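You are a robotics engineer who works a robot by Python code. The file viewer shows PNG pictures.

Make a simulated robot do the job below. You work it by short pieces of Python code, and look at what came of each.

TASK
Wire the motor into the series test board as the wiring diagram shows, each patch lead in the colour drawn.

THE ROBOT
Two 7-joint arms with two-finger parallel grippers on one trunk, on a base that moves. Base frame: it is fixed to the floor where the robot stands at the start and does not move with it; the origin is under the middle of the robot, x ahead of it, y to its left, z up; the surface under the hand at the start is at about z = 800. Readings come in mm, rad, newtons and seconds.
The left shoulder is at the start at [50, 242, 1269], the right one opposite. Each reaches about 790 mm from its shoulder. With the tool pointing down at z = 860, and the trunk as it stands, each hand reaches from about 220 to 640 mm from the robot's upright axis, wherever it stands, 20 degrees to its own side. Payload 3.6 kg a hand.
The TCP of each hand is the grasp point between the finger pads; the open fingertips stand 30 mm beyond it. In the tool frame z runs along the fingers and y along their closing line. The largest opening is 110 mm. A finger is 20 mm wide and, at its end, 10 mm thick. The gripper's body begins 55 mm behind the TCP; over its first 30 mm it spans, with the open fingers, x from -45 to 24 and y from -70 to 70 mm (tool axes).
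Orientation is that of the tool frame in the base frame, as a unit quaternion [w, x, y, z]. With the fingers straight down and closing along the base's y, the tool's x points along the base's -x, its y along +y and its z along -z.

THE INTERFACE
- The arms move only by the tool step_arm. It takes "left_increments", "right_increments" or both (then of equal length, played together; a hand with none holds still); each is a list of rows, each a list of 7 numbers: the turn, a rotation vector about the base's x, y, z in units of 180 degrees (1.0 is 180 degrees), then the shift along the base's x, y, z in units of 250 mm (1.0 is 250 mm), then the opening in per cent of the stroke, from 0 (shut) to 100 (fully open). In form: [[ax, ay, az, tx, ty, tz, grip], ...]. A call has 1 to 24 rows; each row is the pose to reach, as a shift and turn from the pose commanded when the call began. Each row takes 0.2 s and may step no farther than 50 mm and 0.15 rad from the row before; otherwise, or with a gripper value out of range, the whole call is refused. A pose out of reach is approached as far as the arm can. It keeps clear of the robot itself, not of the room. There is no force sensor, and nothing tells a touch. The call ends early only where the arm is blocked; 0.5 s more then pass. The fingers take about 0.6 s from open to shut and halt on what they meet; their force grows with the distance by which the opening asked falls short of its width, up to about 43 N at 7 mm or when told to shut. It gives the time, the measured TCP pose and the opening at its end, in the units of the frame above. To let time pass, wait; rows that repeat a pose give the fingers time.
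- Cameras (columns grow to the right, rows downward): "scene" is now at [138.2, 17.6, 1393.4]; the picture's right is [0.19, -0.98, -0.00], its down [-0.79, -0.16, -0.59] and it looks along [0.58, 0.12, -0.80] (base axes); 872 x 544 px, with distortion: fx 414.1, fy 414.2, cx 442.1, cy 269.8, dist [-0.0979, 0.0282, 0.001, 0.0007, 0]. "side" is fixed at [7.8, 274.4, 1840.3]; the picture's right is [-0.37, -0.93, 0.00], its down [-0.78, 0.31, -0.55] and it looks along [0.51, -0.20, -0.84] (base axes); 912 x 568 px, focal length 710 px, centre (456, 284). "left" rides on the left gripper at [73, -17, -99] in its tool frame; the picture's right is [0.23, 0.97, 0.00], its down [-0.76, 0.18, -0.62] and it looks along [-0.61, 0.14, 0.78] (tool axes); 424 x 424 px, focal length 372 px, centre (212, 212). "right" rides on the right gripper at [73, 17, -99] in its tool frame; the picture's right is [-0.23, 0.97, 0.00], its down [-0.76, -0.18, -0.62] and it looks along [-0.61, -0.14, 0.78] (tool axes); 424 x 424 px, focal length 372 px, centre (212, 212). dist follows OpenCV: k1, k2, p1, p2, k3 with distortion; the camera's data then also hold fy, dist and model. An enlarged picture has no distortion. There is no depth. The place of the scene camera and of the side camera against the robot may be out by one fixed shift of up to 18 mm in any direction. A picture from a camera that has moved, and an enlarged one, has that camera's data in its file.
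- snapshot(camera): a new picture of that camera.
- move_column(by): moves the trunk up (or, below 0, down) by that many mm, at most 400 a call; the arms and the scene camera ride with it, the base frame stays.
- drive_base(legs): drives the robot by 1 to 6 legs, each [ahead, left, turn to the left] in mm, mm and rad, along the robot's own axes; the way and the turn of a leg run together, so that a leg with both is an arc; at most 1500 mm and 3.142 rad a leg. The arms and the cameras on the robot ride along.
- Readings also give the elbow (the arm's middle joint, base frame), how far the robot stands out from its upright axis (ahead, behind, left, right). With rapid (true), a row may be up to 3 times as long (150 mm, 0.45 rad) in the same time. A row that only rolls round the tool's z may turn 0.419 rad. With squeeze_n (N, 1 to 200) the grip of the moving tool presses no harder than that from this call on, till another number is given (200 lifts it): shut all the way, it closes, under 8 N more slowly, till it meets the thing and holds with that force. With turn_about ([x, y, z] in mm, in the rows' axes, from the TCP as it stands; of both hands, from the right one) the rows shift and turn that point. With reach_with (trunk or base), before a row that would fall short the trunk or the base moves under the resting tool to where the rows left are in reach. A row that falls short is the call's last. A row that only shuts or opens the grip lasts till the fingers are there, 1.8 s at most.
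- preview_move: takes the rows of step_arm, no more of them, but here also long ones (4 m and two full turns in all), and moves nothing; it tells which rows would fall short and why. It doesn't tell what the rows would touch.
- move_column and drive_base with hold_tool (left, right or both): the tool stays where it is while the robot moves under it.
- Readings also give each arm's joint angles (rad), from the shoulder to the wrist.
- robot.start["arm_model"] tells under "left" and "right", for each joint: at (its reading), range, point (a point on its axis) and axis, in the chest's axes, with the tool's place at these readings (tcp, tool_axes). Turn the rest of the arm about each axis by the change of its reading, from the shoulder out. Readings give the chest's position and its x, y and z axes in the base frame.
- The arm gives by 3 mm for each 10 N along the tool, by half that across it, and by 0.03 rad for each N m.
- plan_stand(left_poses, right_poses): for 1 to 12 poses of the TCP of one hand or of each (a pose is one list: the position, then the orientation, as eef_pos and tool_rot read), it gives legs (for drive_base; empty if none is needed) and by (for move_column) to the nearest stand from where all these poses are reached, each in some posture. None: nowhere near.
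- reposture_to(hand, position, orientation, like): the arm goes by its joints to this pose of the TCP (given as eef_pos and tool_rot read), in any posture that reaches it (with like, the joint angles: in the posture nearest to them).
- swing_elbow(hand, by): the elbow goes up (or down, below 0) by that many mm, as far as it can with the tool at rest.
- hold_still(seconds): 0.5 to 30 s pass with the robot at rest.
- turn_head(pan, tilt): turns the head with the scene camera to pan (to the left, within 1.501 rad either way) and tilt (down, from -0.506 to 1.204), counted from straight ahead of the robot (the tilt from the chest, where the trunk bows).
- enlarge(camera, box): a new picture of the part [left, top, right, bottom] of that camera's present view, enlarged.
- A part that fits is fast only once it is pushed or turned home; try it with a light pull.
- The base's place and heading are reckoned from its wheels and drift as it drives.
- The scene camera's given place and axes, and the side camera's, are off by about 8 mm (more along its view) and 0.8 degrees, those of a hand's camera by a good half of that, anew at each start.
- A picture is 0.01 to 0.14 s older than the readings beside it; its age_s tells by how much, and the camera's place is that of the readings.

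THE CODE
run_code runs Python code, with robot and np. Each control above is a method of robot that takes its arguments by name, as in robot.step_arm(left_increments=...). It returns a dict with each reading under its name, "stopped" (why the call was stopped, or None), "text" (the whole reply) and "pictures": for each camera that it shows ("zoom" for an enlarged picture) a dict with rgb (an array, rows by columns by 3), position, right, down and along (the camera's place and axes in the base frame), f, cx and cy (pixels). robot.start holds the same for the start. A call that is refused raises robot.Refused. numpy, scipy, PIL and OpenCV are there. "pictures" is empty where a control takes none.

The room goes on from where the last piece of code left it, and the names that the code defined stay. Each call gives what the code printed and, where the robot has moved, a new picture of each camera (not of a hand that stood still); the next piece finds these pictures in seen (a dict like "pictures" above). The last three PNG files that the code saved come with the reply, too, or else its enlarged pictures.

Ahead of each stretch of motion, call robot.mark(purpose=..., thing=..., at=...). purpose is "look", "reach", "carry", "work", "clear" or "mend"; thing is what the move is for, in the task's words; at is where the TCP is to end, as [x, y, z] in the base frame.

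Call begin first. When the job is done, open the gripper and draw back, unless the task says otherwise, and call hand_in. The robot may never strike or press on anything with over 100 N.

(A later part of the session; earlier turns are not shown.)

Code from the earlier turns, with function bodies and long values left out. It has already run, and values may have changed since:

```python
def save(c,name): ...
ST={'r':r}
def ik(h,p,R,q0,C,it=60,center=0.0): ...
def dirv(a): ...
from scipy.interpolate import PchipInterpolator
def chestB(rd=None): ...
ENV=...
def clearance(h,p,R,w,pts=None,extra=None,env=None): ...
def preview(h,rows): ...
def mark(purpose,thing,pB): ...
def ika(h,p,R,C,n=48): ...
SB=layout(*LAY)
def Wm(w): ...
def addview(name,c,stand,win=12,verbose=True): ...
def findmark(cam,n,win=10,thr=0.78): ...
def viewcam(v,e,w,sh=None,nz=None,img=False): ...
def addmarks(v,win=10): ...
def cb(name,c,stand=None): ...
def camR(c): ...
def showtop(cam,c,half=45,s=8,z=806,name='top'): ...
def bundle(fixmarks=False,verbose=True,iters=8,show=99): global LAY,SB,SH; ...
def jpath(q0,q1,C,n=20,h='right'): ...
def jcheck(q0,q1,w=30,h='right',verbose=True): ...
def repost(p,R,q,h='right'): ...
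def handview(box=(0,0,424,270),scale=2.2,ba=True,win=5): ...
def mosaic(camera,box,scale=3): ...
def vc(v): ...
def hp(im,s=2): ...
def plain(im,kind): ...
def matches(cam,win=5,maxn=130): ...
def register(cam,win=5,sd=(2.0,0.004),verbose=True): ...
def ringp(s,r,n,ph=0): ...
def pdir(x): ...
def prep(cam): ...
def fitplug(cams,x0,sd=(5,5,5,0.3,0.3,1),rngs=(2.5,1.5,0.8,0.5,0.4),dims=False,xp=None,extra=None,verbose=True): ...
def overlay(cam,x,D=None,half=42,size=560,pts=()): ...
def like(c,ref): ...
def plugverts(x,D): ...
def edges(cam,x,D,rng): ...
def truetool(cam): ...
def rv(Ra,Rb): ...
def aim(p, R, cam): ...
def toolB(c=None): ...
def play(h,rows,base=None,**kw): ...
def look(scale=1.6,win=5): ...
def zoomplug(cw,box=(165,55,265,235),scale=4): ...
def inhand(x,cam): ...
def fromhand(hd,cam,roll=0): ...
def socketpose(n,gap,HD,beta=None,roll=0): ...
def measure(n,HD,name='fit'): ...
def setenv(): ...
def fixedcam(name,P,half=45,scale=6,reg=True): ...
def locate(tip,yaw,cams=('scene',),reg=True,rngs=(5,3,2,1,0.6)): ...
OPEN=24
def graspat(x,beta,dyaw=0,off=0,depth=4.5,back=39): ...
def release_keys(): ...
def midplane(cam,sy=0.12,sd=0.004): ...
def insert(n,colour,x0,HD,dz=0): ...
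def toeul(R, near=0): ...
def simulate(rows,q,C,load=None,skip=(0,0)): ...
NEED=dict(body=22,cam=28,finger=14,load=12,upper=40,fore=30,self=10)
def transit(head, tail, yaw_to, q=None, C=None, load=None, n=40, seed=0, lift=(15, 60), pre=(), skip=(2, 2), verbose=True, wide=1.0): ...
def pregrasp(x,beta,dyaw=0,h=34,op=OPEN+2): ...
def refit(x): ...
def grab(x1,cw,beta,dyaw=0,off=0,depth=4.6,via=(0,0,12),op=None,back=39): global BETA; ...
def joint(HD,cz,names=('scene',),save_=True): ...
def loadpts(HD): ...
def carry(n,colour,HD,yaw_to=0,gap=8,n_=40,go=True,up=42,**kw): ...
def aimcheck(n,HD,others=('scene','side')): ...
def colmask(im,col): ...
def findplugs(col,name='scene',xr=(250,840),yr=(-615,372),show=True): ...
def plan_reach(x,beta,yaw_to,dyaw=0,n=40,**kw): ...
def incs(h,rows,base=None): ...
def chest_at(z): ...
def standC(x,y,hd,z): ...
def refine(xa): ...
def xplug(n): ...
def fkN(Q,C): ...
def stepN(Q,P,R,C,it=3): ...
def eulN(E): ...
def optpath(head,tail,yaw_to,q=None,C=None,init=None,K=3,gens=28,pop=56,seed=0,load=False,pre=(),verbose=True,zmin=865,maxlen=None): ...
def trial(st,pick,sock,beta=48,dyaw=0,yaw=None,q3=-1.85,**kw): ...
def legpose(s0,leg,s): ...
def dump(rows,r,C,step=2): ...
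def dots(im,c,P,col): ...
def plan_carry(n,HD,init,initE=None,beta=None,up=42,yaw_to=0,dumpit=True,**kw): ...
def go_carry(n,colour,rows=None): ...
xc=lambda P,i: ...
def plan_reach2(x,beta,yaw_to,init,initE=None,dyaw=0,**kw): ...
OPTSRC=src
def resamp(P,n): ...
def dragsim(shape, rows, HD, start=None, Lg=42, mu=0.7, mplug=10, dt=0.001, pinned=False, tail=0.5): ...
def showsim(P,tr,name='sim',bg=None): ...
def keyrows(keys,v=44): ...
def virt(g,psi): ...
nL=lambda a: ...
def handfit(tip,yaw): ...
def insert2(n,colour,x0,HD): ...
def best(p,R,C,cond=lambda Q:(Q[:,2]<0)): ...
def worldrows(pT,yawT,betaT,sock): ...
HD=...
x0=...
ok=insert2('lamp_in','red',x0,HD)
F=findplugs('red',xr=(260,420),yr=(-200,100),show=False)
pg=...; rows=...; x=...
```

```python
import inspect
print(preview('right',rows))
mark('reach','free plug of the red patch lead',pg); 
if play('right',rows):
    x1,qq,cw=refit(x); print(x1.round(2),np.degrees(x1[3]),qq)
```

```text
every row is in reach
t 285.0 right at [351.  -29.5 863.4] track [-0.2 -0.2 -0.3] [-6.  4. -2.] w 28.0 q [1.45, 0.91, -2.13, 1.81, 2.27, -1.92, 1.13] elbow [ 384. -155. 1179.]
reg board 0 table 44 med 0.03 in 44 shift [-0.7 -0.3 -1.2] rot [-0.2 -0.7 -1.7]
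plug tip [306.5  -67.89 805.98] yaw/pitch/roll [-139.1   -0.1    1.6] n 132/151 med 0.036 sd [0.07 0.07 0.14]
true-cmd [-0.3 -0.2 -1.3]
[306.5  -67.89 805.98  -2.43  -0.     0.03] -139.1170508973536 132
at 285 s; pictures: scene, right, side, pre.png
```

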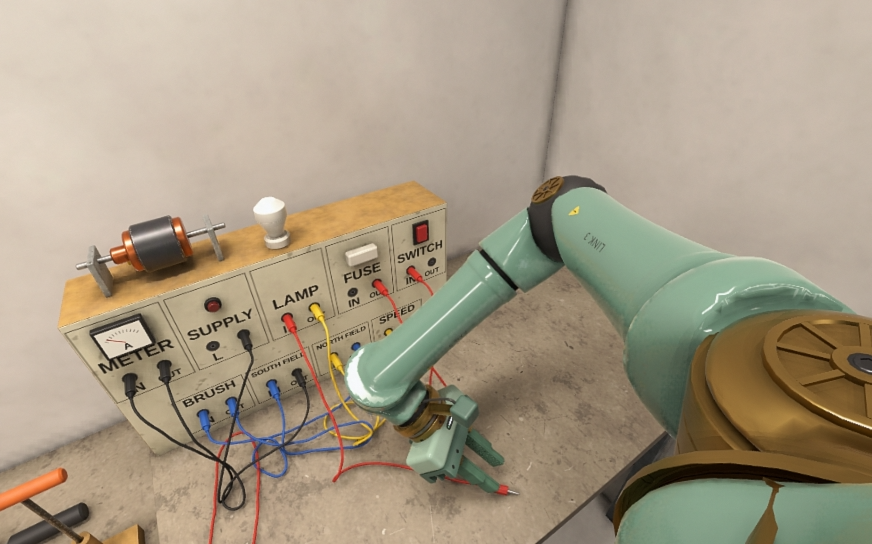

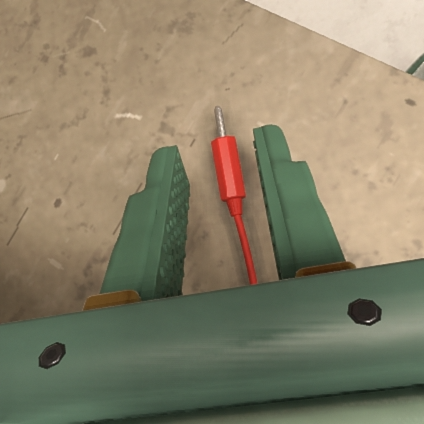

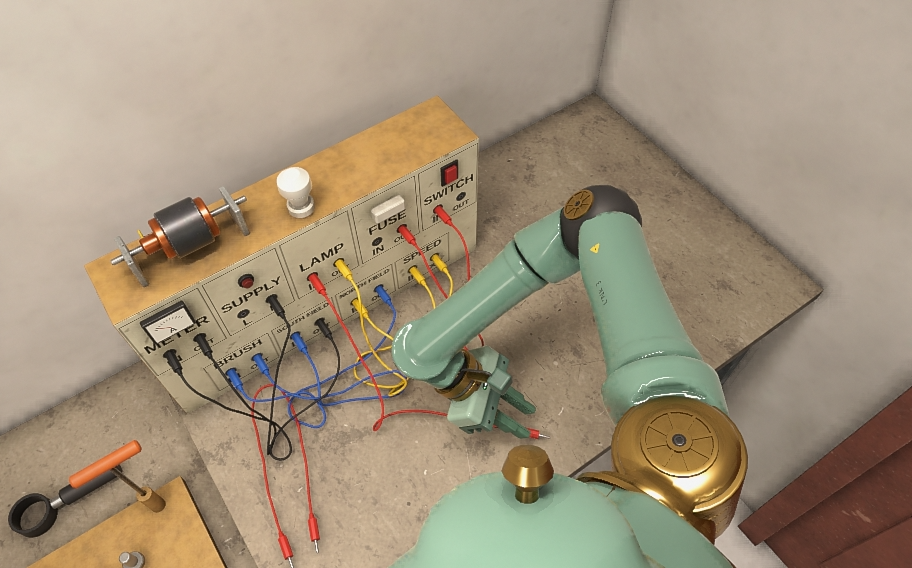

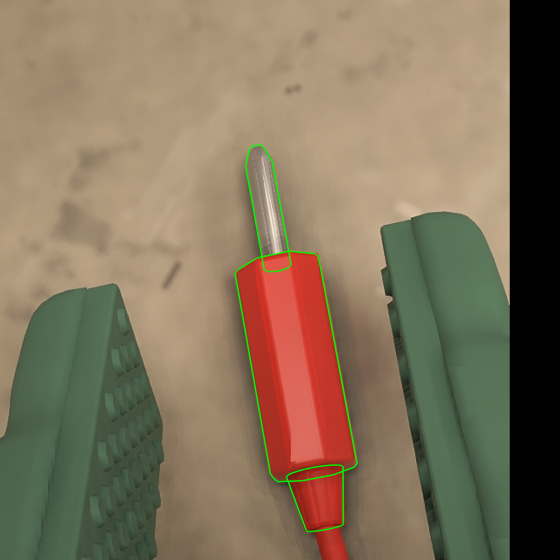

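```python
HD=grab(x1,cw,45,depth=4.6); HD=joint(HD,ST['cz'])
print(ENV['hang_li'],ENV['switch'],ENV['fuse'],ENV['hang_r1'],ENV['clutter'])
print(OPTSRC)
```

```text
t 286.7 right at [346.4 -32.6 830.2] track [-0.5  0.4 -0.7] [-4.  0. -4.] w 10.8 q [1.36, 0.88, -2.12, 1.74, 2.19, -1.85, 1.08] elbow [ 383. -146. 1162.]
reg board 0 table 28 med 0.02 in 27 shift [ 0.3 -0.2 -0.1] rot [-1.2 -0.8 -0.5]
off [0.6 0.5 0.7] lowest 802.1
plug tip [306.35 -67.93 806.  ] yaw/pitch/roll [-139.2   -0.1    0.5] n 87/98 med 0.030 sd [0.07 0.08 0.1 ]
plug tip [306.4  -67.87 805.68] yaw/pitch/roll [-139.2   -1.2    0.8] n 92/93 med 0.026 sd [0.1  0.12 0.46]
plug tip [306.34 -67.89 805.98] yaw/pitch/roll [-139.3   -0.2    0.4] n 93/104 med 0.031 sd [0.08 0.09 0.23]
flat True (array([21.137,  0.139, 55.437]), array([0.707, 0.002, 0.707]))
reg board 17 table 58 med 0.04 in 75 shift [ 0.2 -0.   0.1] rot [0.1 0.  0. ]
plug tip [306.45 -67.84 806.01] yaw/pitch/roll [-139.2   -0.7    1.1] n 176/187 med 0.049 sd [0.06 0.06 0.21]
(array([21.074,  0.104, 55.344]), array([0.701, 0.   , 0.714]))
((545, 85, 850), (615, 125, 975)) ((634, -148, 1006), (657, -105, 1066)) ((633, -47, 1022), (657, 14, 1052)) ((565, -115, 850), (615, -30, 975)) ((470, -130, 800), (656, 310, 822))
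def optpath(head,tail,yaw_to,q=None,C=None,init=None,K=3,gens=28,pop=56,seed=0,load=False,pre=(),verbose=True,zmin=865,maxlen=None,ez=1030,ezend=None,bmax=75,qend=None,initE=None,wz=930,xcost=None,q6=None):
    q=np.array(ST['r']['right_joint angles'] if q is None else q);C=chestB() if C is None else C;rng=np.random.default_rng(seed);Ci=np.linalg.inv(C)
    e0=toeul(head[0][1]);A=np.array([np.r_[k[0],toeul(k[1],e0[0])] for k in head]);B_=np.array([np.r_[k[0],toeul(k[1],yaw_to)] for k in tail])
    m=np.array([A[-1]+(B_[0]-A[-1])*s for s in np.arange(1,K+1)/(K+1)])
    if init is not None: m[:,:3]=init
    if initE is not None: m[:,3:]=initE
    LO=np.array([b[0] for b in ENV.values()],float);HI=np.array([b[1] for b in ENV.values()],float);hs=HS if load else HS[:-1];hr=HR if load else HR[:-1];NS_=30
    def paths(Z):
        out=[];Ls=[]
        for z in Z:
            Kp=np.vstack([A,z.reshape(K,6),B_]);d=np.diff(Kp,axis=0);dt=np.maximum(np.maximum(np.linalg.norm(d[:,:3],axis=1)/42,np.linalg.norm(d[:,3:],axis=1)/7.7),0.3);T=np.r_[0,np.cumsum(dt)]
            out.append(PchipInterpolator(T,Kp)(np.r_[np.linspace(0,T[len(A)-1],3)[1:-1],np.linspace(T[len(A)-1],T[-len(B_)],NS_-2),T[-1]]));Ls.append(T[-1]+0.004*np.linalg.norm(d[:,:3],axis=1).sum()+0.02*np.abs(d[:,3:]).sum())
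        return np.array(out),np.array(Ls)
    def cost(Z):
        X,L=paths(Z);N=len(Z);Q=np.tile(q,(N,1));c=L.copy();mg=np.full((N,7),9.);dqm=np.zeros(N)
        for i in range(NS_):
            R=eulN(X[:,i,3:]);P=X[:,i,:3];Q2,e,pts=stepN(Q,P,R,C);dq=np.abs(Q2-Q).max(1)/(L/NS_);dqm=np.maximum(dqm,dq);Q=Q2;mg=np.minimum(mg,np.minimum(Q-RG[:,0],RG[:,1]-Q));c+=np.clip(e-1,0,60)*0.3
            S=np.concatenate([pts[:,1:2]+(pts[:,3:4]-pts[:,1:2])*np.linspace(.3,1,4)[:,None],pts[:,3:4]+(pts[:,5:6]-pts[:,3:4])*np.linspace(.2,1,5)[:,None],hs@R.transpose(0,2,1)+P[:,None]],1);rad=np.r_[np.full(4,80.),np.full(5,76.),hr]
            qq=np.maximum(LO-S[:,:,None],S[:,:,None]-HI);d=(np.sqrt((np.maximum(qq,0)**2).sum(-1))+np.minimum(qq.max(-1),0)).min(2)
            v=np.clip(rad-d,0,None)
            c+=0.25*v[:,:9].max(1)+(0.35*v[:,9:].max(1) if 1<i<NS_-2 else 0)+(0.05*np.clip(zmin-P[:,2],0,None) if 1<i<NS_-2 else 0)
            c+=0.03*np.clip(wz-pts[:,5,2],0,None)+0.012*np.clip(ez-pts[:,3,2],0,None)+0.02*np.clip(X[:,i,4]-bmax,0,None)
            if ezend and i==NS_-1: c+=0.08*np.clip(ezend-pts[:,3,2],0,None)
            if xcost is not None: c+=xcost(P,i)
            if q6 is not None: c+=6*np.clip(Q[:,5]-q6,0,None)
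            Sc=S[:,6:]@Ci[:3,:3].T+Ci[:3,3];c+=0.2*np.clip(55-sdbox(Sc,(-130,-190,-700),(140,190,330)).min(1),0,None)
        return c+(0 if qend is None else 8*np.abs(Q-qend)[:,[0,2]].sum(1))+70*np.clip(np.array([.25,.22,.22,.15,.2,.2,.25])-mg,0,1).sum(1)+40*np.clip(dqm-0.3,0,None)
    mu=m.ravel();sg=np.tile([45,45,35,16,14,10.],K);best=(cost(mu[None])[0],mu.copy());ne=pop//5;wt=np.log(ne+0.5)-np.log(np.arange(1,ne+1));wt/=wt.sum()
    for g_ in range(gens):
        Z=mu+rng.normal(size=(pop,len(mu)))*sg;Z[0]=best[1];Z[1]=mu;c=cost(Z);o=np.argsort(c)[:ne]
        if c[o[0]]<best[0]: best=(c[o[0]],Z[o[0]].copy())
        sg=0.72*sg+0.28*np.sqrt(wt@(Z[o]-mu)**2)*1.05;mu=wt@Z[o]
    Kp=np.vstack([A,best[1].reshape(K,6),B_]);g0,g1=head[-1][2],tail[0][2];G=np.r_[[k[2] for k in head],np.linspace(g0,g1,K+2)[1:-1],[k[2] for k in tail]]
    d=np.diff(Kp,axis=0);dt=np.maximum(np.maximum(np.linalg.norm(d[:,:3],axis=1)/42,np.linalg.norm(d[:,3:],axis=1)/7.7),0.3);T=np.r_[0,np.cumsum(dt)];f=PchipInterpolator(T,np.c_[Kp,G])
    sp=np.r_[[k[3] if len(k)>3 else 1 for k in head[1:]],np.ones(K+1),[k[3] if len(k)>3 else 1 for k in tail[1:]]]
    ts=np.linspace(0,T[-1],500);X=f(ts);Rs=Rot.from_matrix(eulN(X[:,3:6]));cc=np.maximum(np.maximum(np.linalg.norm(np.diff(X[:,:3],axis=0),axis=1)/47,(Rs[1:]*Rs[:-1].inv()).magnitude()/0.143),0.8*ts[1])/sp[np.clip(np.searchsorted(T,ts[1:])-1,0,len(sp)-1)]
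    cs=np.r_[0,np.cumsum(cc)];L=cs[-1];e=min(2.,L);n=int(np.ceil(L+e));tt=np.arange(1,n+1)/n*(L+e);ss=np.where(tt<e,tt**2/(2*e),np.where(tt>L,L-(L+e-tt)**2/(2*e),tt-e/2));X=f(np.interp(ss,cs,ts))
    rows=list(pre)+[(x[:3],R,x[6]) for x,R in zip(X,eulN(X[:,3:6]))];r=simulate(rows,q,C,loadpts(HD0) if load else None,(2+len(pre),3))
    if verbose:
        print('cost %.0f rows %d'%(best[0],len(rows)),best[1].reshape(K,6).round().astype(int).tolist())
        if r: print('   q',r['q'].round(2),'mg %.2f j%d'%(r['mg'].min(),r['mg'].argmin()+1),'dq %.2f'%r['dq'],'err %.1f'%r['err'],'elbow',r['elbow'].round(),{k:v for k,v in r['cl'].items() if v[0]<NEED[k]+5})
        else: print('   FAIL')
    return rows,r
at 287 s; pictures: scene, right, side, fit.png, joint.png
```

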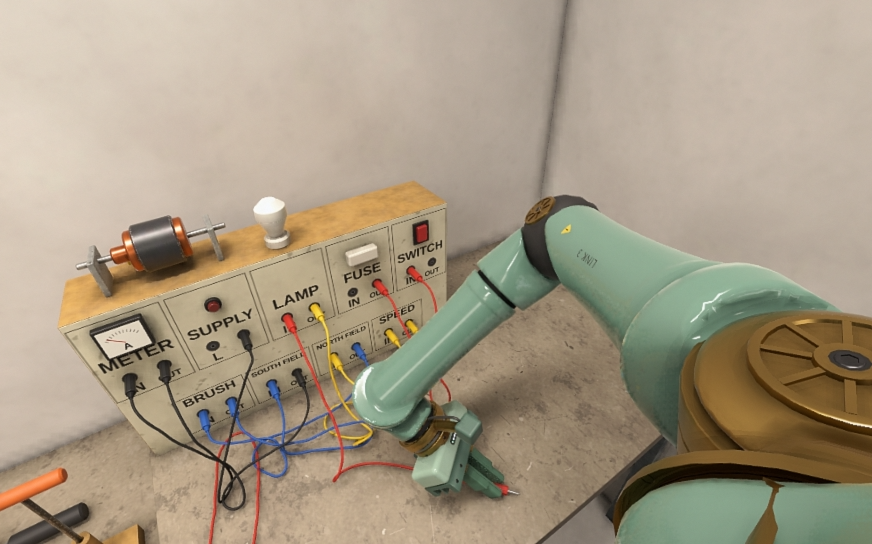

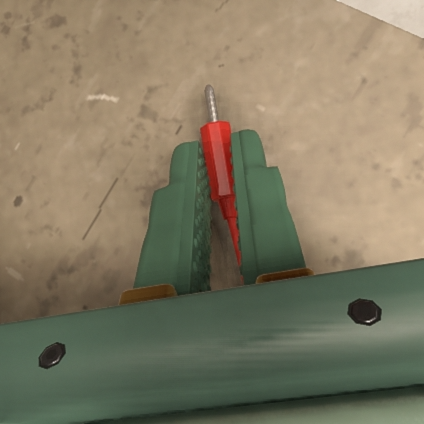

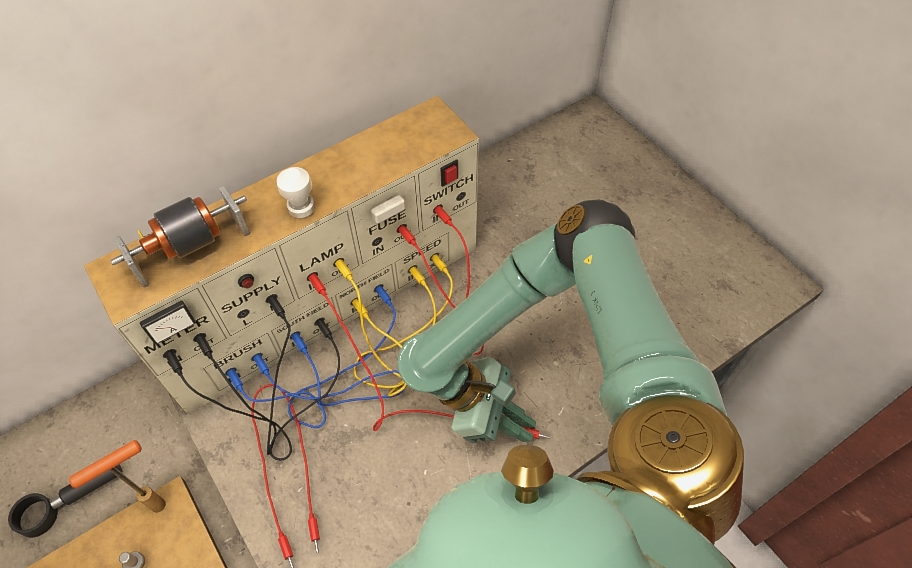

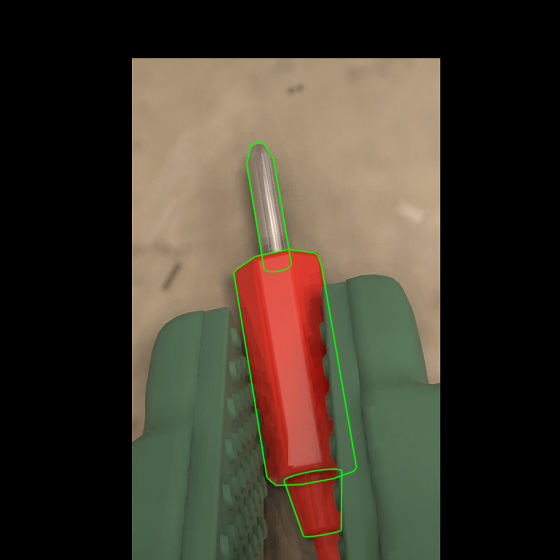

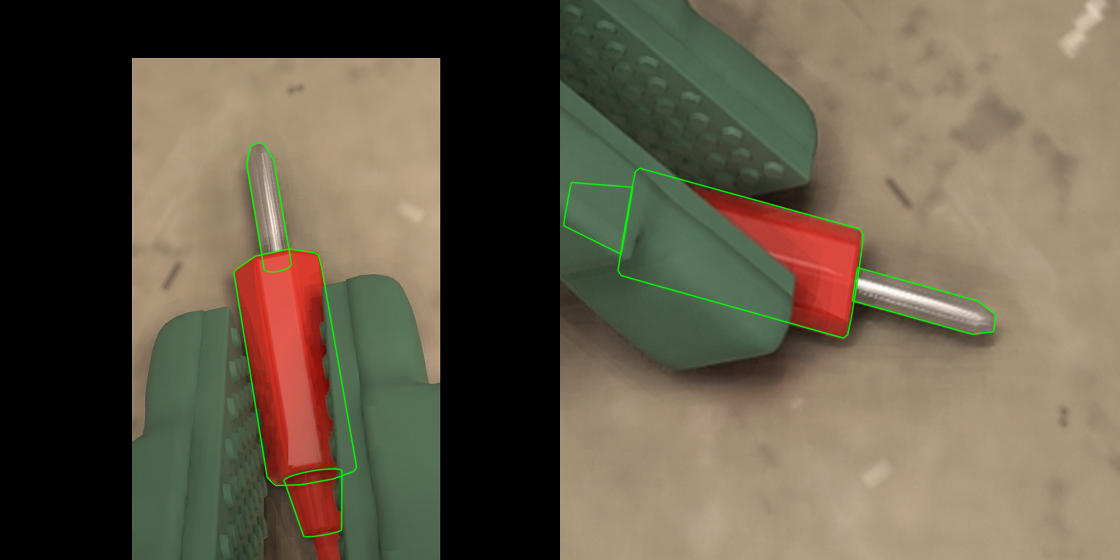

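```python
anc=SB['lamp_in']+np.array([-50,0,0])
xc=lambda P,i:0.1*np.clip(np.linalg.norm(P-anc,axis=1)-345,0,None)
ENV['switch']=((639,-147,1007),(657,-106,1064))
rows,r=plan_carry('sw_out',HD,[(385,-50,915),(450,-95,965),(510,-135,995)],[(-105,45,0),(-65,45,0),(-25,45,0)],yaw_to=0,zmin=885,gens=34,q6=-0.55,ezend=1120,xcost=xc)
```

```text
cost 24 rows 22 [[412, -70, 916, -112, 45, 0], [505, -129, 974, -50, 45, 0], [548, -155, 996, -11, 45, 0]]
   q [ 1.61  1.61 -1.9   1.93  0.88 -0.79 -1.81] mg 0.31 j4 dq 0.24 err 0.1 elbow [ 229. -287. 1233.] {}
0 [347. -33. 840.] [-139.   45.   -0.] el [ 381. -151. 1168.] wr [448.  55. 976.] [ 1.4  0.9 -2.1  1.8  2.2 -1.9  1.1]
3 [379. -51. 902.] [-127.   45.   -0.] el [ 380. -165. 1207.] wr [ 459.   56. 1037.] [ 1.6  1.  -2.1  1.9  2.3 -2.1  1.1]
6 [431. -82. 928.] [-102.   45.   -0.] el [ 372. -179. 1218.] wr [ 459.   49. 1063.] [ 1.6  1.  -2.1  1.9  2.1 -2.3  0.8]
9 [ 469. -106.  952.] [-78.  45.  -0.] el [ 343. -213. 1221.] wr [ 441.   25. 1087.] [ 1.6  1.2 -2.1  2.1  1.8 -2.3  0.4]
12 [ 502. -126.  972.] [-53.  45.  -0.] el [ 296. -252. 1223.] wr [ 421.  -19. 1107.] [ 1.6  1.4 -2.   2.2  1.3 -2.  -0.3]
15 [ 529. -147.  987.] [-28.  45.  -0.] el [ 235. -285. 1230.] wr [ 410.  -82. 1120.] [ 1.6  1.6 -2.   2.2  0.9 -1.5 -1. ]
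18 [ 554. -152. 1001.] [-4. 45. -0.] el [ 196. -297. 1234.] wr [ 418. -142. 1134.] [ 1.6  1.7 -1.9  2.1  0.8 -0.9 -1.7]
21 [ 596. -148.  994.] [ 0. 46. -0.] el [ 229. -287. 1233.] wr [ 460. -148. 1127.] [ 1.6  1.6 -1.9  1.9  0.9 -0.8 -1.8]
every row is in reach
at 287 s; pictures: scene, side
```

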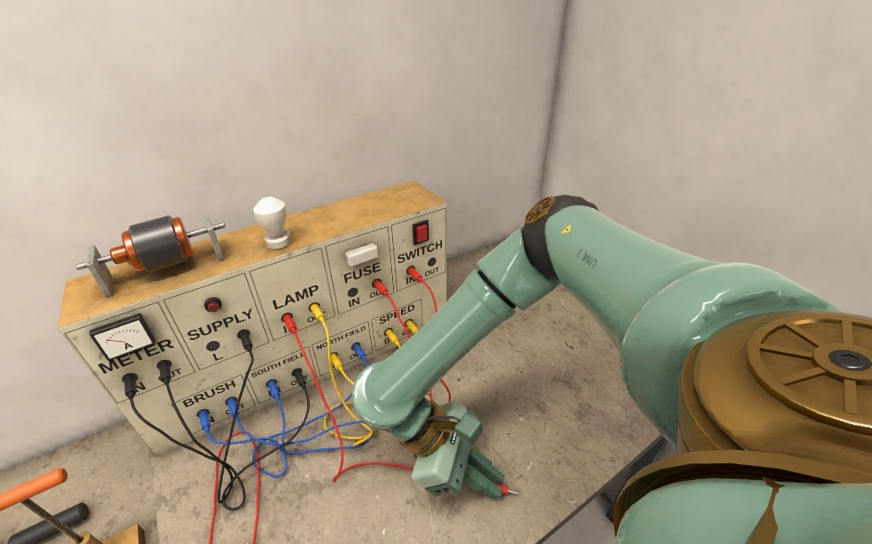

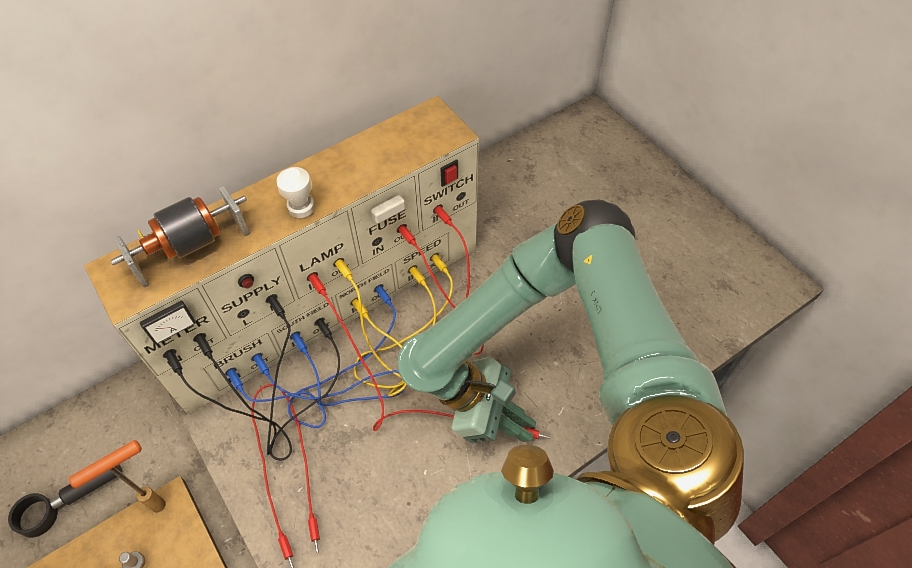

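```python
if go_carry('sw_out','red'):
    x0,xa=aimcheck('sw_out',HD)
```

```text
t 291.5 right at [ 596.9 -147.6  993.7] track [1.1 0.7 0.1] [-2. -0. -2.] w 10.8 q [1.51, 1.6, -1.8, 1.92, 0.87, -0.78, -1.8] elbow [ 231. -288. 1234.]
reg board 62 table 53 med 0.04 in 113 shift [-1.4 -0.6 -1.3] rot [-0.1 -1.8 -0.6]
plug tip [ 649.24 -148.77  968.52] yaw/pitch/roll [-0.7 -0.3  2.9] n 96/115 med 0.057 sd [0.12 0.09 0.38]
expected [ 649.4  -148.43  969.17] [-0.3  0.1] to socket [7.1  0.11 0.45] true-cmd [-0.6  0.2 -0.9]
reg board 83 table 84 med 0.03 in 167 shift [-0.1 -0.1 -0.1] rot [ 0.2 -0.4  0.1]
at 292 s; pictures: scene, right, side, aim.png
```

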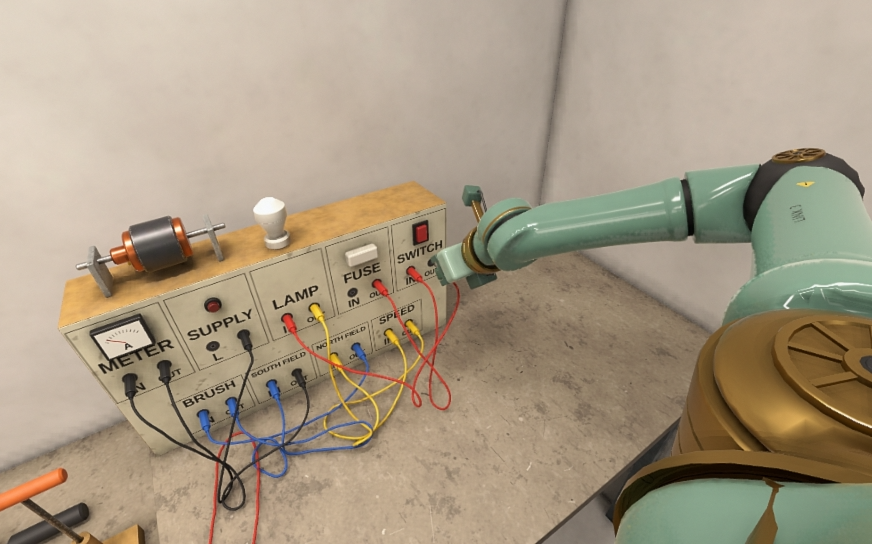

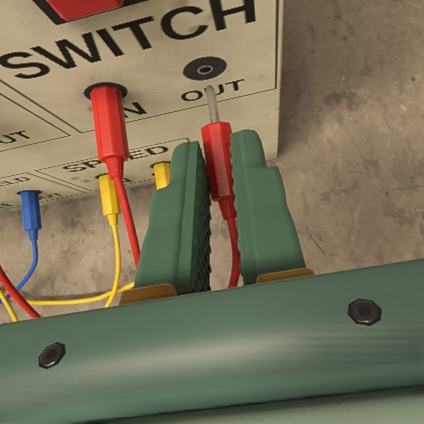

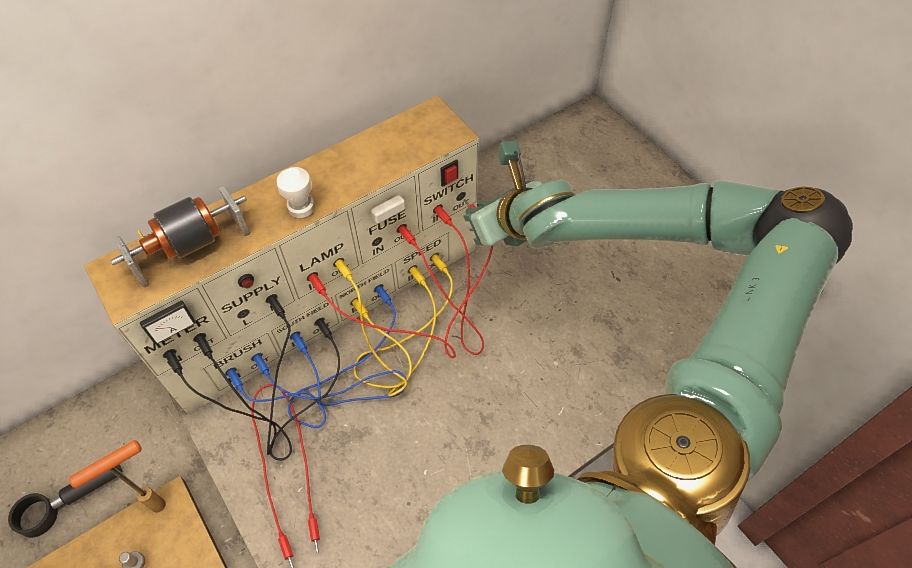

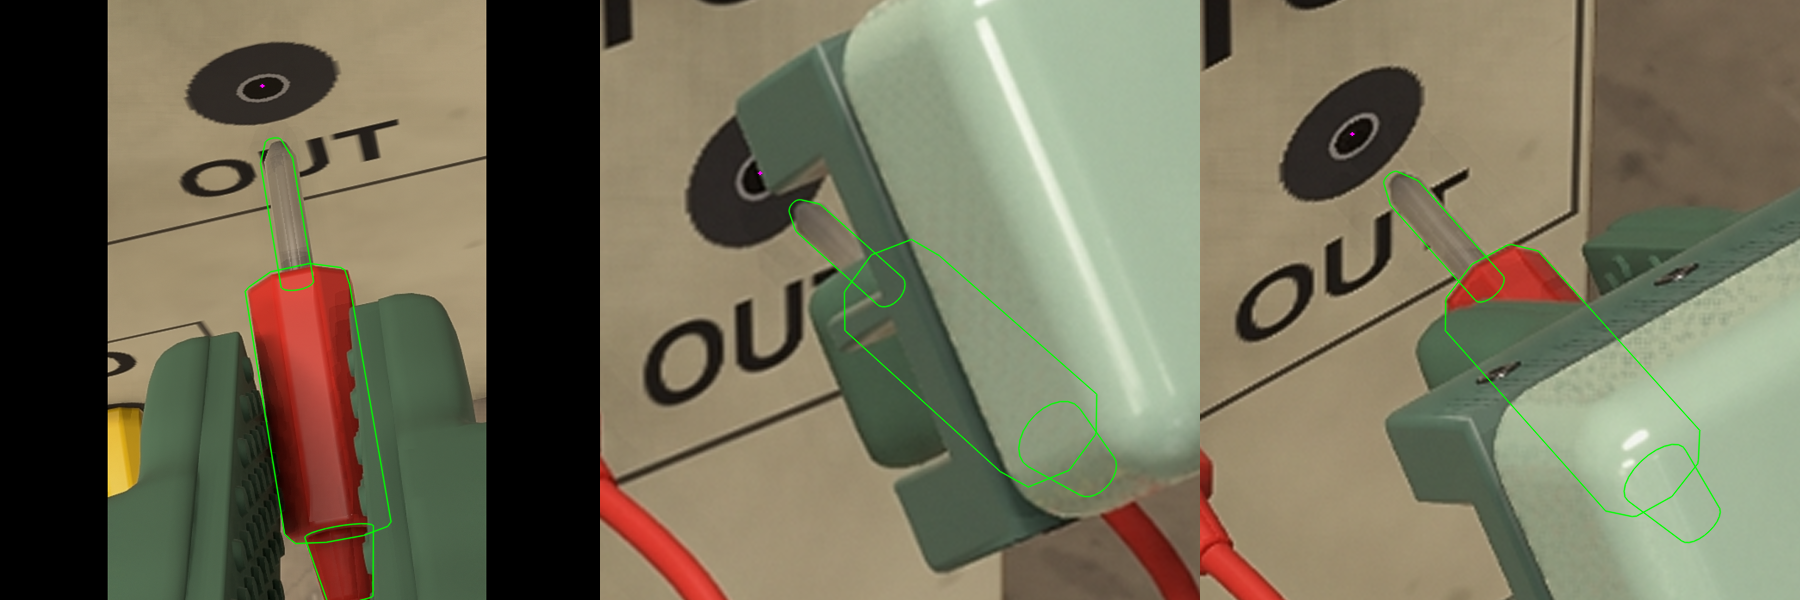

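```python
xm=x0.copy();xm[:3]=0.6*x0[:3]+0.4*xa[:3]
res=insert2('sw_out','red',xm,HD)
```

```text
{'body': (40.6, 'switch'), 'cam': (55.9, 'switch'), 'finger': (13.1, 'switch')}
t 292.6 right at [ 608.3 -149.3  993.8] track [-0.6 -1.3 -0.6] [-3. -3. -4.] w 10.8 q [1.51, 1.57, -1.79, 1.88, 0.89, -0.78, -1.82] elbow [ 239. -284. 1229.]
reg board 45 table 32 med 0.04 in 76 shift [-0.9  1.6 -0.5] rot [ 1.3  0.3 -0.9]
entered: depth 4.6 (by plug 4.5) side 0.4 up 0.4
t 294.2 right at [ 622.6 -148.7  994. ] track [ 2.5 -0.8 -0.4] [-2. -3. -1.] w 10.8 q [1.51, 1.54, -1.78, 1.83, 0.92, -0.76, -1.86] elbow [ 252. -279. 1231.]
reg board 33 table 32 med 0.04 in 64 shift [-1.3  0.8 -0.7] rot [-0.2  2.2 -0.4]
after pull: depth 18.24 (by plug 18.15) side 0.1 up 0.3
at 294 s; pictures: scene, right, side, ins.png
```

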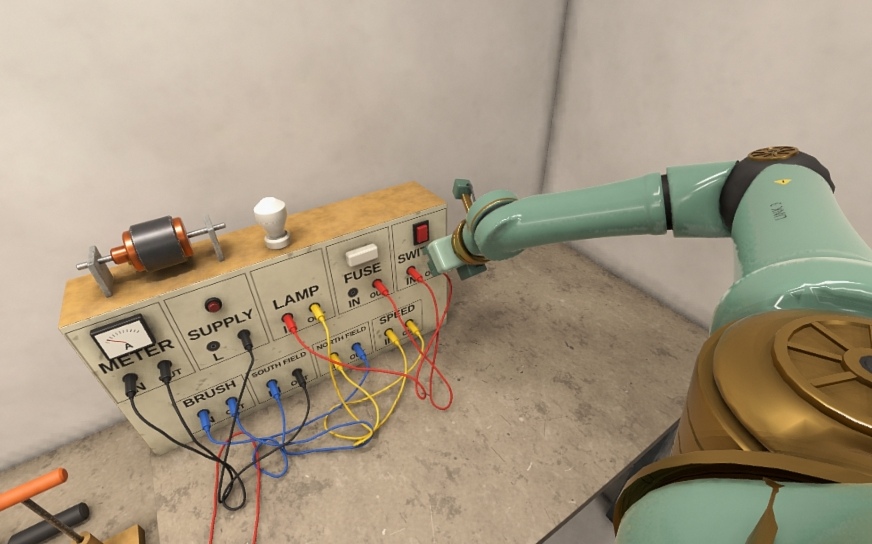

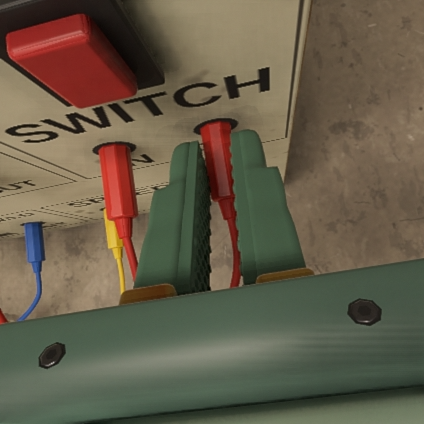

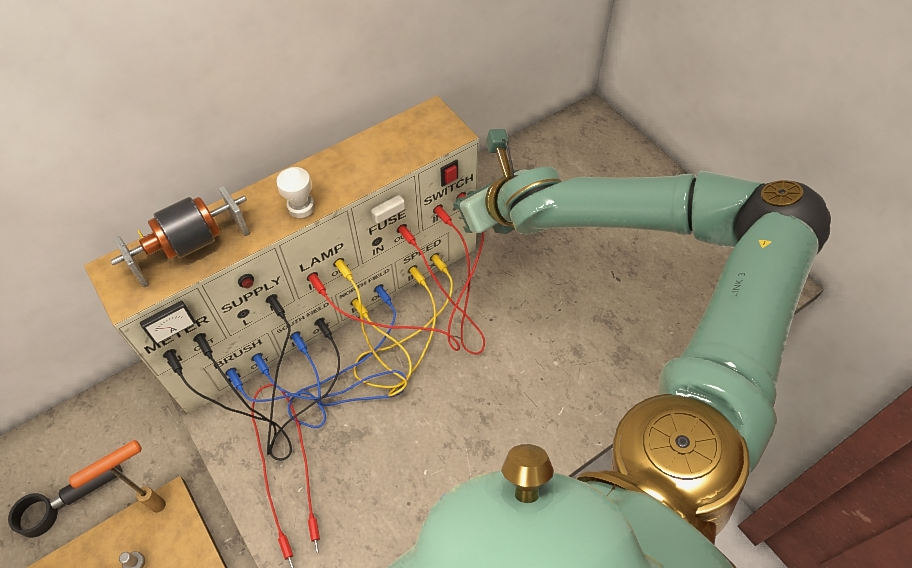

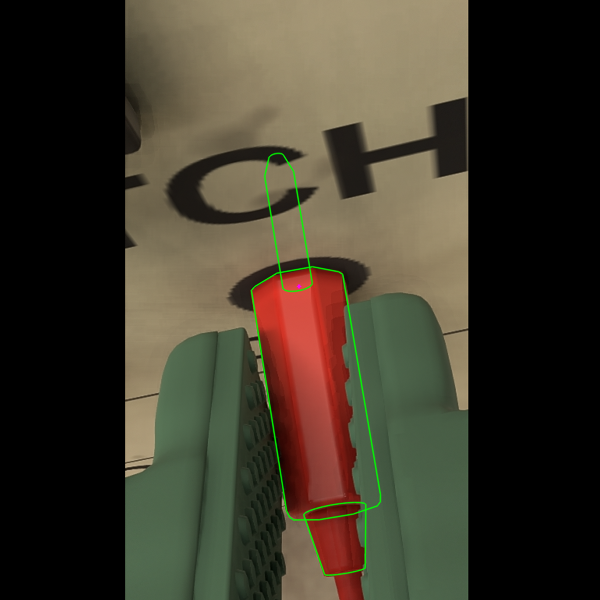

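```python
s1=mosaic('side',(190,330,400,568),4); save(s1['rgb'],'a')
s2=mosaic('scene',(150,380,330,544),5); save(s2['rgb'],'b')
```

```text
at 294 s; pictures: a.png, b.png
```

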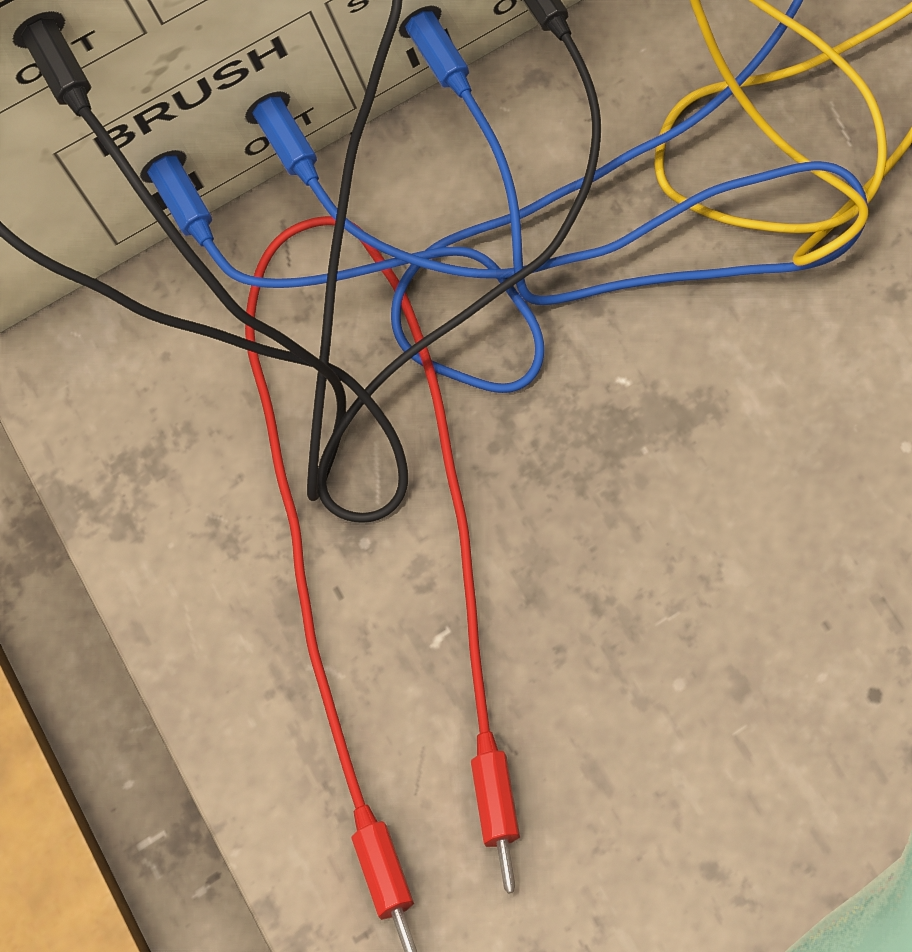

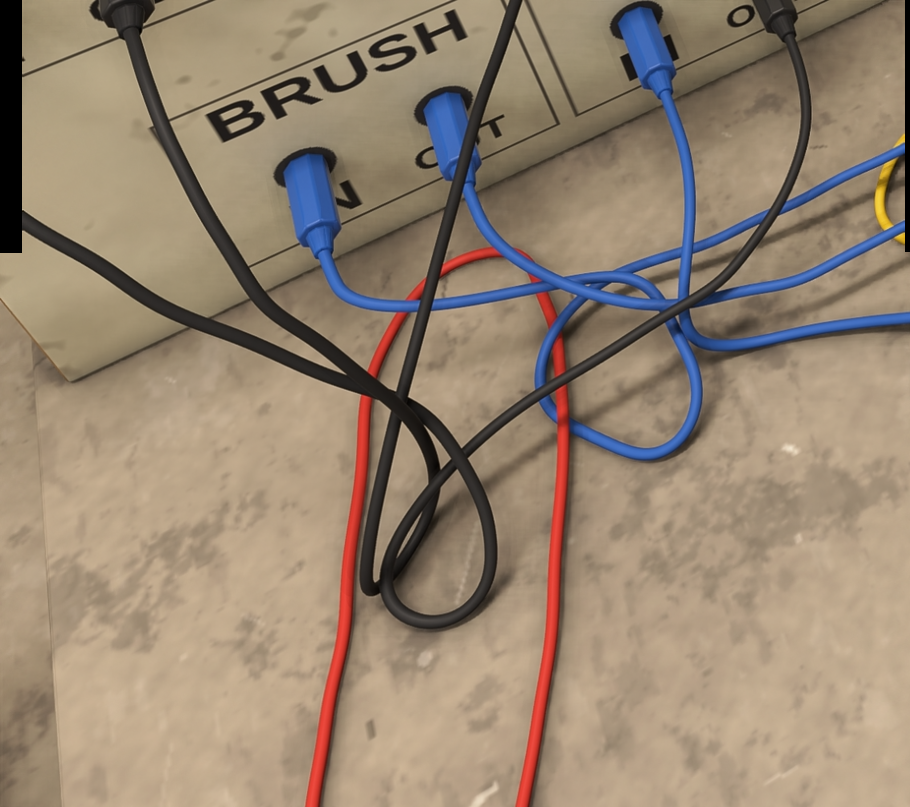

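```python
c1=cb('side',s1);c2=cb('scene',s2)
def rays(c,uv):
    uv=np.array(uv,float);d=((uv[:,0]-c['cx'])/c['f'])[:,None]*np.array(c['right'])+((uv[:,1]-c['cy'])/c['f'])[:,None]*np.array(c['down'])+np.array(c['along']);return np.array(c['position']),d/np.linalg.norm(d,axis=1)[:,None]
def dens(uv,n=150):
    uv=np.array(uv,float);s=np.r_[0,np.cumsum(np.linalg.norm(np.diff(uv,axis=0),axis=1))];return PchipInterpolator(s,uv)(np.linspace(0,s[-1],n))
def tri2(a,b):
    o1,d1=rays(c1,dens(a));o2,d2=rays(c2,dens(b));n=np.cross(d1[:,None],d2[None]);D=np.abs(n@(o2-o1))/np.linalg.norm(n,axis=2);N=len(D)
    A=np.full((N,N),1e9);A[0,0]=D[0,0];pr={}
    for i in range(N):
        for j in range(N):
            if i==j==0: continue
            op=[(A[i-1,j-1] if i and j else 1e9,(i-1,j-1)),(A[i-1,j]+0.7 if i else 1e9,(i-1,j)),(A[i,j-1]+0.7 if j else 1e9,(i,j-1))];m=min(op);A[i,j]=m[0]+D[i,j];pr[i,j]=m[1]
    k=(N-1,N-1);P=[]
    while k!=(0,0):
        t=np.linalg.lstsq(np.c_[d1[k[0]],-d2[k[1]]],o2-o1,rcond=None)[0];P.append(o1+d1[k[0]]*t[0]);k=pr[k]
    return np.array(P[::-1])
b1=tri2([(0,228),(60,270),(130,310),(200,335),(270,350),(330,368),(380,410),(403,460),(400,500),(365,517),(330,505),(325,470),(345,425),(390,378),(450,332),(520,283),(570,225),(595,160),(590,90),(565,35)],[(22,218),(90,262),(160,308),(230,335),(300,365),(370,388),(430,425),(470,470),(490,540),(478,600),(435,622),(395,600),(390,560),(420,505),(470,452),(540,400),(620,350),(700,298),(760,235),(797,170),(805,100),(790,40)])
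b2=tri2([(85,110),(130,175),(185,250),(240,312),(300,350),(335,385),(338,430),(318,490),(313,495),(318,420),(328,310),(345,190),(370,90),(397,0)],[(130,35),(150,110),(200,210),(260,300),(330,355),(400,405),(430,450),(425,520),(380,590),(368,570),(385,470),(410,360),(440,240),(475,110),(515,0)])
print(b1[::10].round());print(b2[::10].round())
o,d=rays(c1,dens([(362,805),(335,730),(310,640),(295,530),(272,430),(252,340),(258,270),(285,232),(325,220),(365,243),(400,295),(428,365),(445,440),(463,530),(473,630),(485,735)]));Pr=o+d*((802-o[2])/d[:,2])[:,None]
print('red len',np.linalg.norm(np.diff(Pr,axis=0),axis=1).sum());print(Pr[::10].round())
xL1=locate((361,337),172.5,cams=('side',),reg=False);xL2=locate((361,299.5),161.5,cams=('side',),reg=False)
```

```text
[[624. 335. 917.]
 [592. 323. 922.]
 [576. 311. 908.]
 [540. 293. 930.]
 [557. 284. 879.]
 [540. 265. 866.]
 [527. 257. 836.]
 [511. 262. 811.]
 [519. 286. 795.]
 [532. 280. 821.]
 [539. 256. 830.]
 [541. 231. 834.]
 [542. 205. 834.]
 [547. 176. 836.]
 [561. 150. 839.]
 [590. 132. 839.]
 [622. 125. 843.]]
[[614. 290. 973.]
 [586. 288. 976.]
 [570. 287. 960.]
 [554. 284. 942.]
 [534. 278. 934.]
 [530. 270. 907.]
 [543. 266. 853.]
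 [539. 273. 816.]
 [532. 289. 797.]
 [524. 285. 837.]
 [536. 273. 854.]
 [551. 259. 868.]
 [561. 247. 886.]
 [573. 233. 903.]
 [579. 220. 926.]
 [587. 204. 945.]
 [609. 187. 940.]]
red len 476.106985742185
[[417. 329. 802.]
 [446. 325. 802.]
 [476. 319. 802.]
 [504. 309. 802.]
 [535. 300. 802.]
 [567. 292. 802.]
 [599. 283. 802.]
 [627. 266. 802.]
 [626. 237. 802.]
 [592. 228. 802.]
 [558. 231. 802.]
 [525. 240. 802.]
 [495. 249. 802.]
 [466. 261. 802.]
 [438. 272. 802.]]
plug tip [359.28 337.98 805.98] yaw/pitch/roll [171.5   0.3  -4.6] n 139/160 med 0.042 sd [0.11 0.06 0.2 ]
plug tip [359.77 300.28 805.98] yaw/pitch/roll [160.8   0.3  -5.3] n 122/142 med 0.039 sd [0.11 0.07 0.2 ]
at 294 s; pictures: loc.png
```

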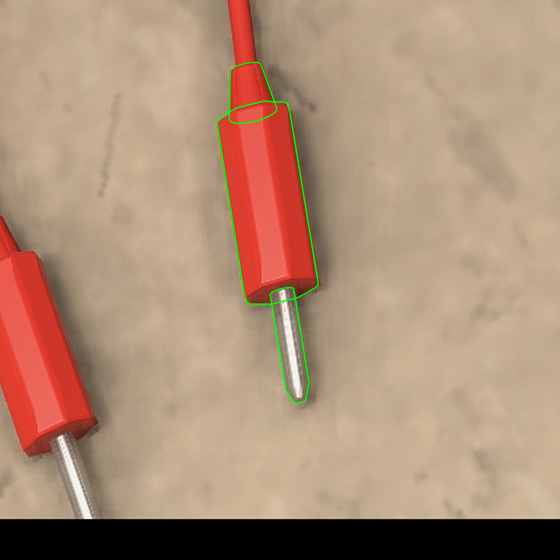

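```python
print(NEED)
ENV['hang_sw']=((555,-160,850),(615,-100,975))
C=chestB();qn=np.array([1.1,0,-1.3,0.5,2.4,-2.0,1.6])
hard={k:v for k,v in ENV.items() if not k.startswith('hang') and k not in('clutter','table')}
for beta in (34,37,40,45):
    print('beta',beta)
    for nm,xx in(('L1',xL1),('L2',xL2)):
        pg,Rg=graspat(xx,beta);Q,EL,mg=ika('right',pg,Rg,C,96)
        if len(Q)==0: print(nm,'none');continue
        i=np.argmin(np.abs(Q-qn).sum(1));q,e,pts=ik('right',pg,Rg,Q[i],C)
        print(' ',nm,q.round(2),'mg %.2f'%mg[i],'wr',pts[5].round(),clearance('right',pg,Rg,28,pts,None,hard))
    g_=np.r_[xL1[:2],806];pg,Rg=graspat(xL1,beta);HDt=(Rg.T@(g_-pg),Rg.T@dirv(np.degrees(xL1[3])))
    for n in('sup_L','fuse_in'):
        ps,Rs=socketpose(n,-18.5,HDt,beta);print('  ',n,ps.round(),clearance('right',ps,Rs,28,None,None,hard),'board only',clearance('right',ps,Rs,28,None,None,{k:v for k,v in hard.items() if k!='board' and not k.startswith('P_')}))
```

```text
{'body': 22, 'cam': 28, 'finger': 14, 'load': 12, 'upper': 40, 'fore': 30, 'self': 10}
beta 34
  L1 [ 1.04  0.12 -1.29  0.95  2.13 -1.9   1.81] mg 0.52 wr [513. 315. 990.] {'body': (36.1, 'fixture'), 'cam': (122.3, 'fixture'), 'finger': (11.8, 'fixture'), 'upper': (197.1, 'P_lamp_out'), 'fore': (46.2, 'P_meter_in')}
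  L2 [ 0.99  0.35 -1.29  1.24  2.1  -1.76  1.95] mg 0.75 wr [507. 249. 990.] {'body': (61.3, 'fixture'), 'cam': (131.6, 'fixture'), 'finger': (56.6, 'fixture'), 'upper': (192.9, 'P_fuse_out'), 'fore': (57.3, 'P_meter_out')}
   sup_L [626. 225. 996.] {'body': (25.2, 'meter'), 'cam': (2.2, 'armature'), 'finger': (5.7, 'board')} board only {'body': (25.2, 'meter'), 'cam': (2.2, 'armature'), 'finger': (17.1, 'pilot')}
   fuse_in [626.   5. 996.] {'body': (18.3, 'fuse'), 'cam': (36.0, 'board'), 'finger': (5.7, 'board')} board only {'body': (18.3, 'fuse'), 'cam': (59.8, 'fuse'), 'finger': (10.9, 'fuse')}
beta 37
  L1 [ 1.07  0.1  -1.32  0.87  2.21 -1.9   1.76] mg 0.50 wr [522. 314. 983.] {'body': (33.5, 'fixture'), 'cam': (122.6, 'fixture'), 'finger': (12.0, 'fixture'), 'upper': (197.7, 'P_lamp_out'), 'fore': (36.8, 'P_meter_in')}
  L2 [ 1.01  0.34 -1.33  1.19  2.18 -1.74  1.89] mg 0.68 wr [515. 246. 983.] {'body': (60.1, 'fixture'), 'cam': (132.8, 'fixture'), 'finger': (57.0, 'fixture'), 'upper': (191.6, 'P_fuse_out'), 'fore': (49.7, 'P_meter_out')}
   sup_L [625. 225. 995.] {'body': (29.3, 'meter'), 'cam': (11.3, 'armature'), 'finger': (5.8, 'board')} board only {'body': (29.3, 'meter'), 'cam': (11.3, 'armature'), 'finger': (18.6, 'pilot')}
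   fuse_in [625.   5. 995.] {'body': (22.3, 'fuse'), 'cam': (39.4, 'board'), 'finger': (5.8, 'board')} board only {'body': (22.3, 'fuse'), 'cam': (60.1, 'fuse'), 'finger': (13.1, 'fuse')}
beta 40
  L1 [ 1.06  0.06 -1.29  0.78  2.25 -1.96  1.73] mg 0.46 wr [531. 312. 977.] {'body': (31.1, 'fixture'), 'cam': (122.6, 'fixture'), 'finger': (12.2, 'fixture'), 'upper': (201.3, 'P_lamp_in'), 'fore': (27.9, 'P_meter_out')}
  L2 [ 1.    0.33 -1.31  1.13  2.23 -1.78  1.86] mg 0.63 wr [524. 243. 977.] {'body': (58.9, 'fixture'), 'cam': (133.6, 'fixture'), 'finger': (57.3, 'fixture'), 'upper': (193.3, 'P_fuse_out'), 'fore': (42.9, 'P_meter_out')}
   sup_L [624. 225. 995.] {'body': (33.4, 'meter'), 'cam': (19.4, 'armature'), 'finger': (6.0, 'board')} board only {'body': (33.4, 'meter'), 'cam': (19.4, 'armature'), 'finger': (20.2, 'pilot')}
   fuse_in [624.   5. 995.] {'body': (26.4, 'fuse'), 'cam': (43.4, 'board'), 'finger': (6.0, 'board')} board only {'body': (26.4, 'fuse'), 'cam': (60.1, 'fuse'), 'finger': (15.4, 'fuse')}
beta 45
  L1 [ 1.1  -0.01 -1.35  0.58  2.4  -2.01  1.63] mg 0.39 wr [545. 310. 964.] {'body': (25.7, 'fixture'), 'cam': (119.5, 'fixture'), 'finger': (12.4, 'fixture'), 'upper': (206.9, 'P_lamp_in'), 'fore': (14.0, 'P_meter_out')}
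  L2 [ 1.02  0.3  -1.33  1.02  2.36 -1.81  1.79] mg 0.51 wr [537. 239. 964.] {'body': (57.1, 'fixture'), 'cam': (134.3, 'fixture'), 'finger': (57.9, 'fixture'), 'upper': (193.6, 'P_lamp_out'), 'fore': (33.4, 'P_meter_out')}
   sup_L [622. 225. 993.] {'body': (40.1, 'meter'), 'cam': (31.8, 'armature'), 'finger': (6.4, 'board')} board only {'body': (40.1, 'meter'), 'cam': (31.8, 'armature'), 'finger': (23.1, 'meter')}
   fuse_in [622.   5. 993.] {'body': (33.1, 'fuse'), 'cam': (50.8, 'board'), 'finger': (6.4, 'board')} board only {'body': (33.1, 'fuse'), 'cam': (61.0, 'fuse'), 'finger': (18.3, 'fuse')}
at 294 s; pictures: none, as the robot has not moved
```

```python
ENV['hang_black']=((512,255,800),(560,300,880))
ENV['hang_li']=((555,20,860),(615,125,975))
rows,pg,r=plan_reach2(xL1,40,-188.5,[(510,-90,1040),(440,70,1020),(405,240,965)],[(-45,42,0),(-105,40,0),(-160,38,0)],zmin=885,gens=40,q6=-0.55)
```

```text
cost 42 rows 30 [[511, -71, 1033, -49, 45, 0], [451, 57, 963, -86, 44, 0], [412, 185, 916, -161, 40, 0]]
   q [ 1.31  0.12 -1.76  0.89  2.62 -1.73  1.63] mg 0.22 j5 dq 0.37 err 0.1 elbow [ 401.   84. 1127.] {'body': (18.7, 'hang_meter_out', 26), 'fore': (23.8, 'hang_meter_out', 26)}
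0 [ 621. -148.  994.] [ 0. 46. -0.] el [ 249. -279. 1231.] wr [ 485. -148. 1128.] [ 1.5  1.5 -1.8  1.8  0.9 -0.8 -1.9]
3 [ 583. -146. 1027.] [-2. 46. -0.] el [ 214. -293. 1239.] wr [ 448. -141. 1160.] [ 1.6  1.7 -1.7  2.   1.  -0.9 -1.8]
6 [ 543. -114. 1032.] [-25.  45.  -0.] el [ 248. -279. 1235.] wr [ 420.  -57. 1166.] [ 1.6  1.5 -1.7  2.2  1.  -1.6 -1. ]
9 [ 512.  -72. 1033.] [-49.  45.  -0.] el [ 321. -234. 1228.] wr [ 424.   29. 1167.] [ 1.6  1.3 -1.8  2.2  1.6 -2.3 -0.2]
12 [469.  10. 991.] [-72.  45.  -0.] el [ 402. -130. 1232.] wr [ 429.  138. 1126.] [ 1.7  0.8 -2.   2.1  2.2 -2.6  0.7]
15 [443.  77. 954.] [-96.  44.  -0.] el [ 425.  -56. 1207.] wr [ 458.  207. 1092.] [ 1.6  0.6 -1.9  1.8  2.5 -2.5  1.1]
18 [426. 112. 939.] [-120.   42.   -0.] el [ 426.  -38. 1188.] wr [ 490.  222. 1079.] [ 1.5  0.5 -1.9  1.6  2.6 -2.4  1.3]
21 [414. 147. 926.] [-144.   41.   -0.] el [ 424.  -34. 1175.] wr [ 515.  220. 1070.] [ 1.5  0.5 -1.8  1.5  2.6 -2.2  1.5]
24 [413. 213. 913.] [-168.   40.   -0.] el [ 422.   -9. 1159.] wr [ 533.  238. 1058.] [ 1.4  0.4 -1.7  1.3  2.6 -2.   1.6]
27 [424. 328. 897.] [171.  40.  -0.] el [ 409.   74. 1141.] wr [ 545.  310. 1042.] [ 1.3  0.2 -1.7  1.   2.6 -1.8  1.7]
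at grasp [ 1.25  0.07 -1.79  0.78  2.61 -1.69  1.54] 0.0 {'body': (6.7, 'hang_black'), 'cam': (111.0, 'hang_black'), 'finger': (1.5, 'table'), 'upper': (152.1, 'hang_li'), 'fore': (-23.4, 'hang_meter_out')}
every row is in reach
at 294 s; pictures: scene, side
```

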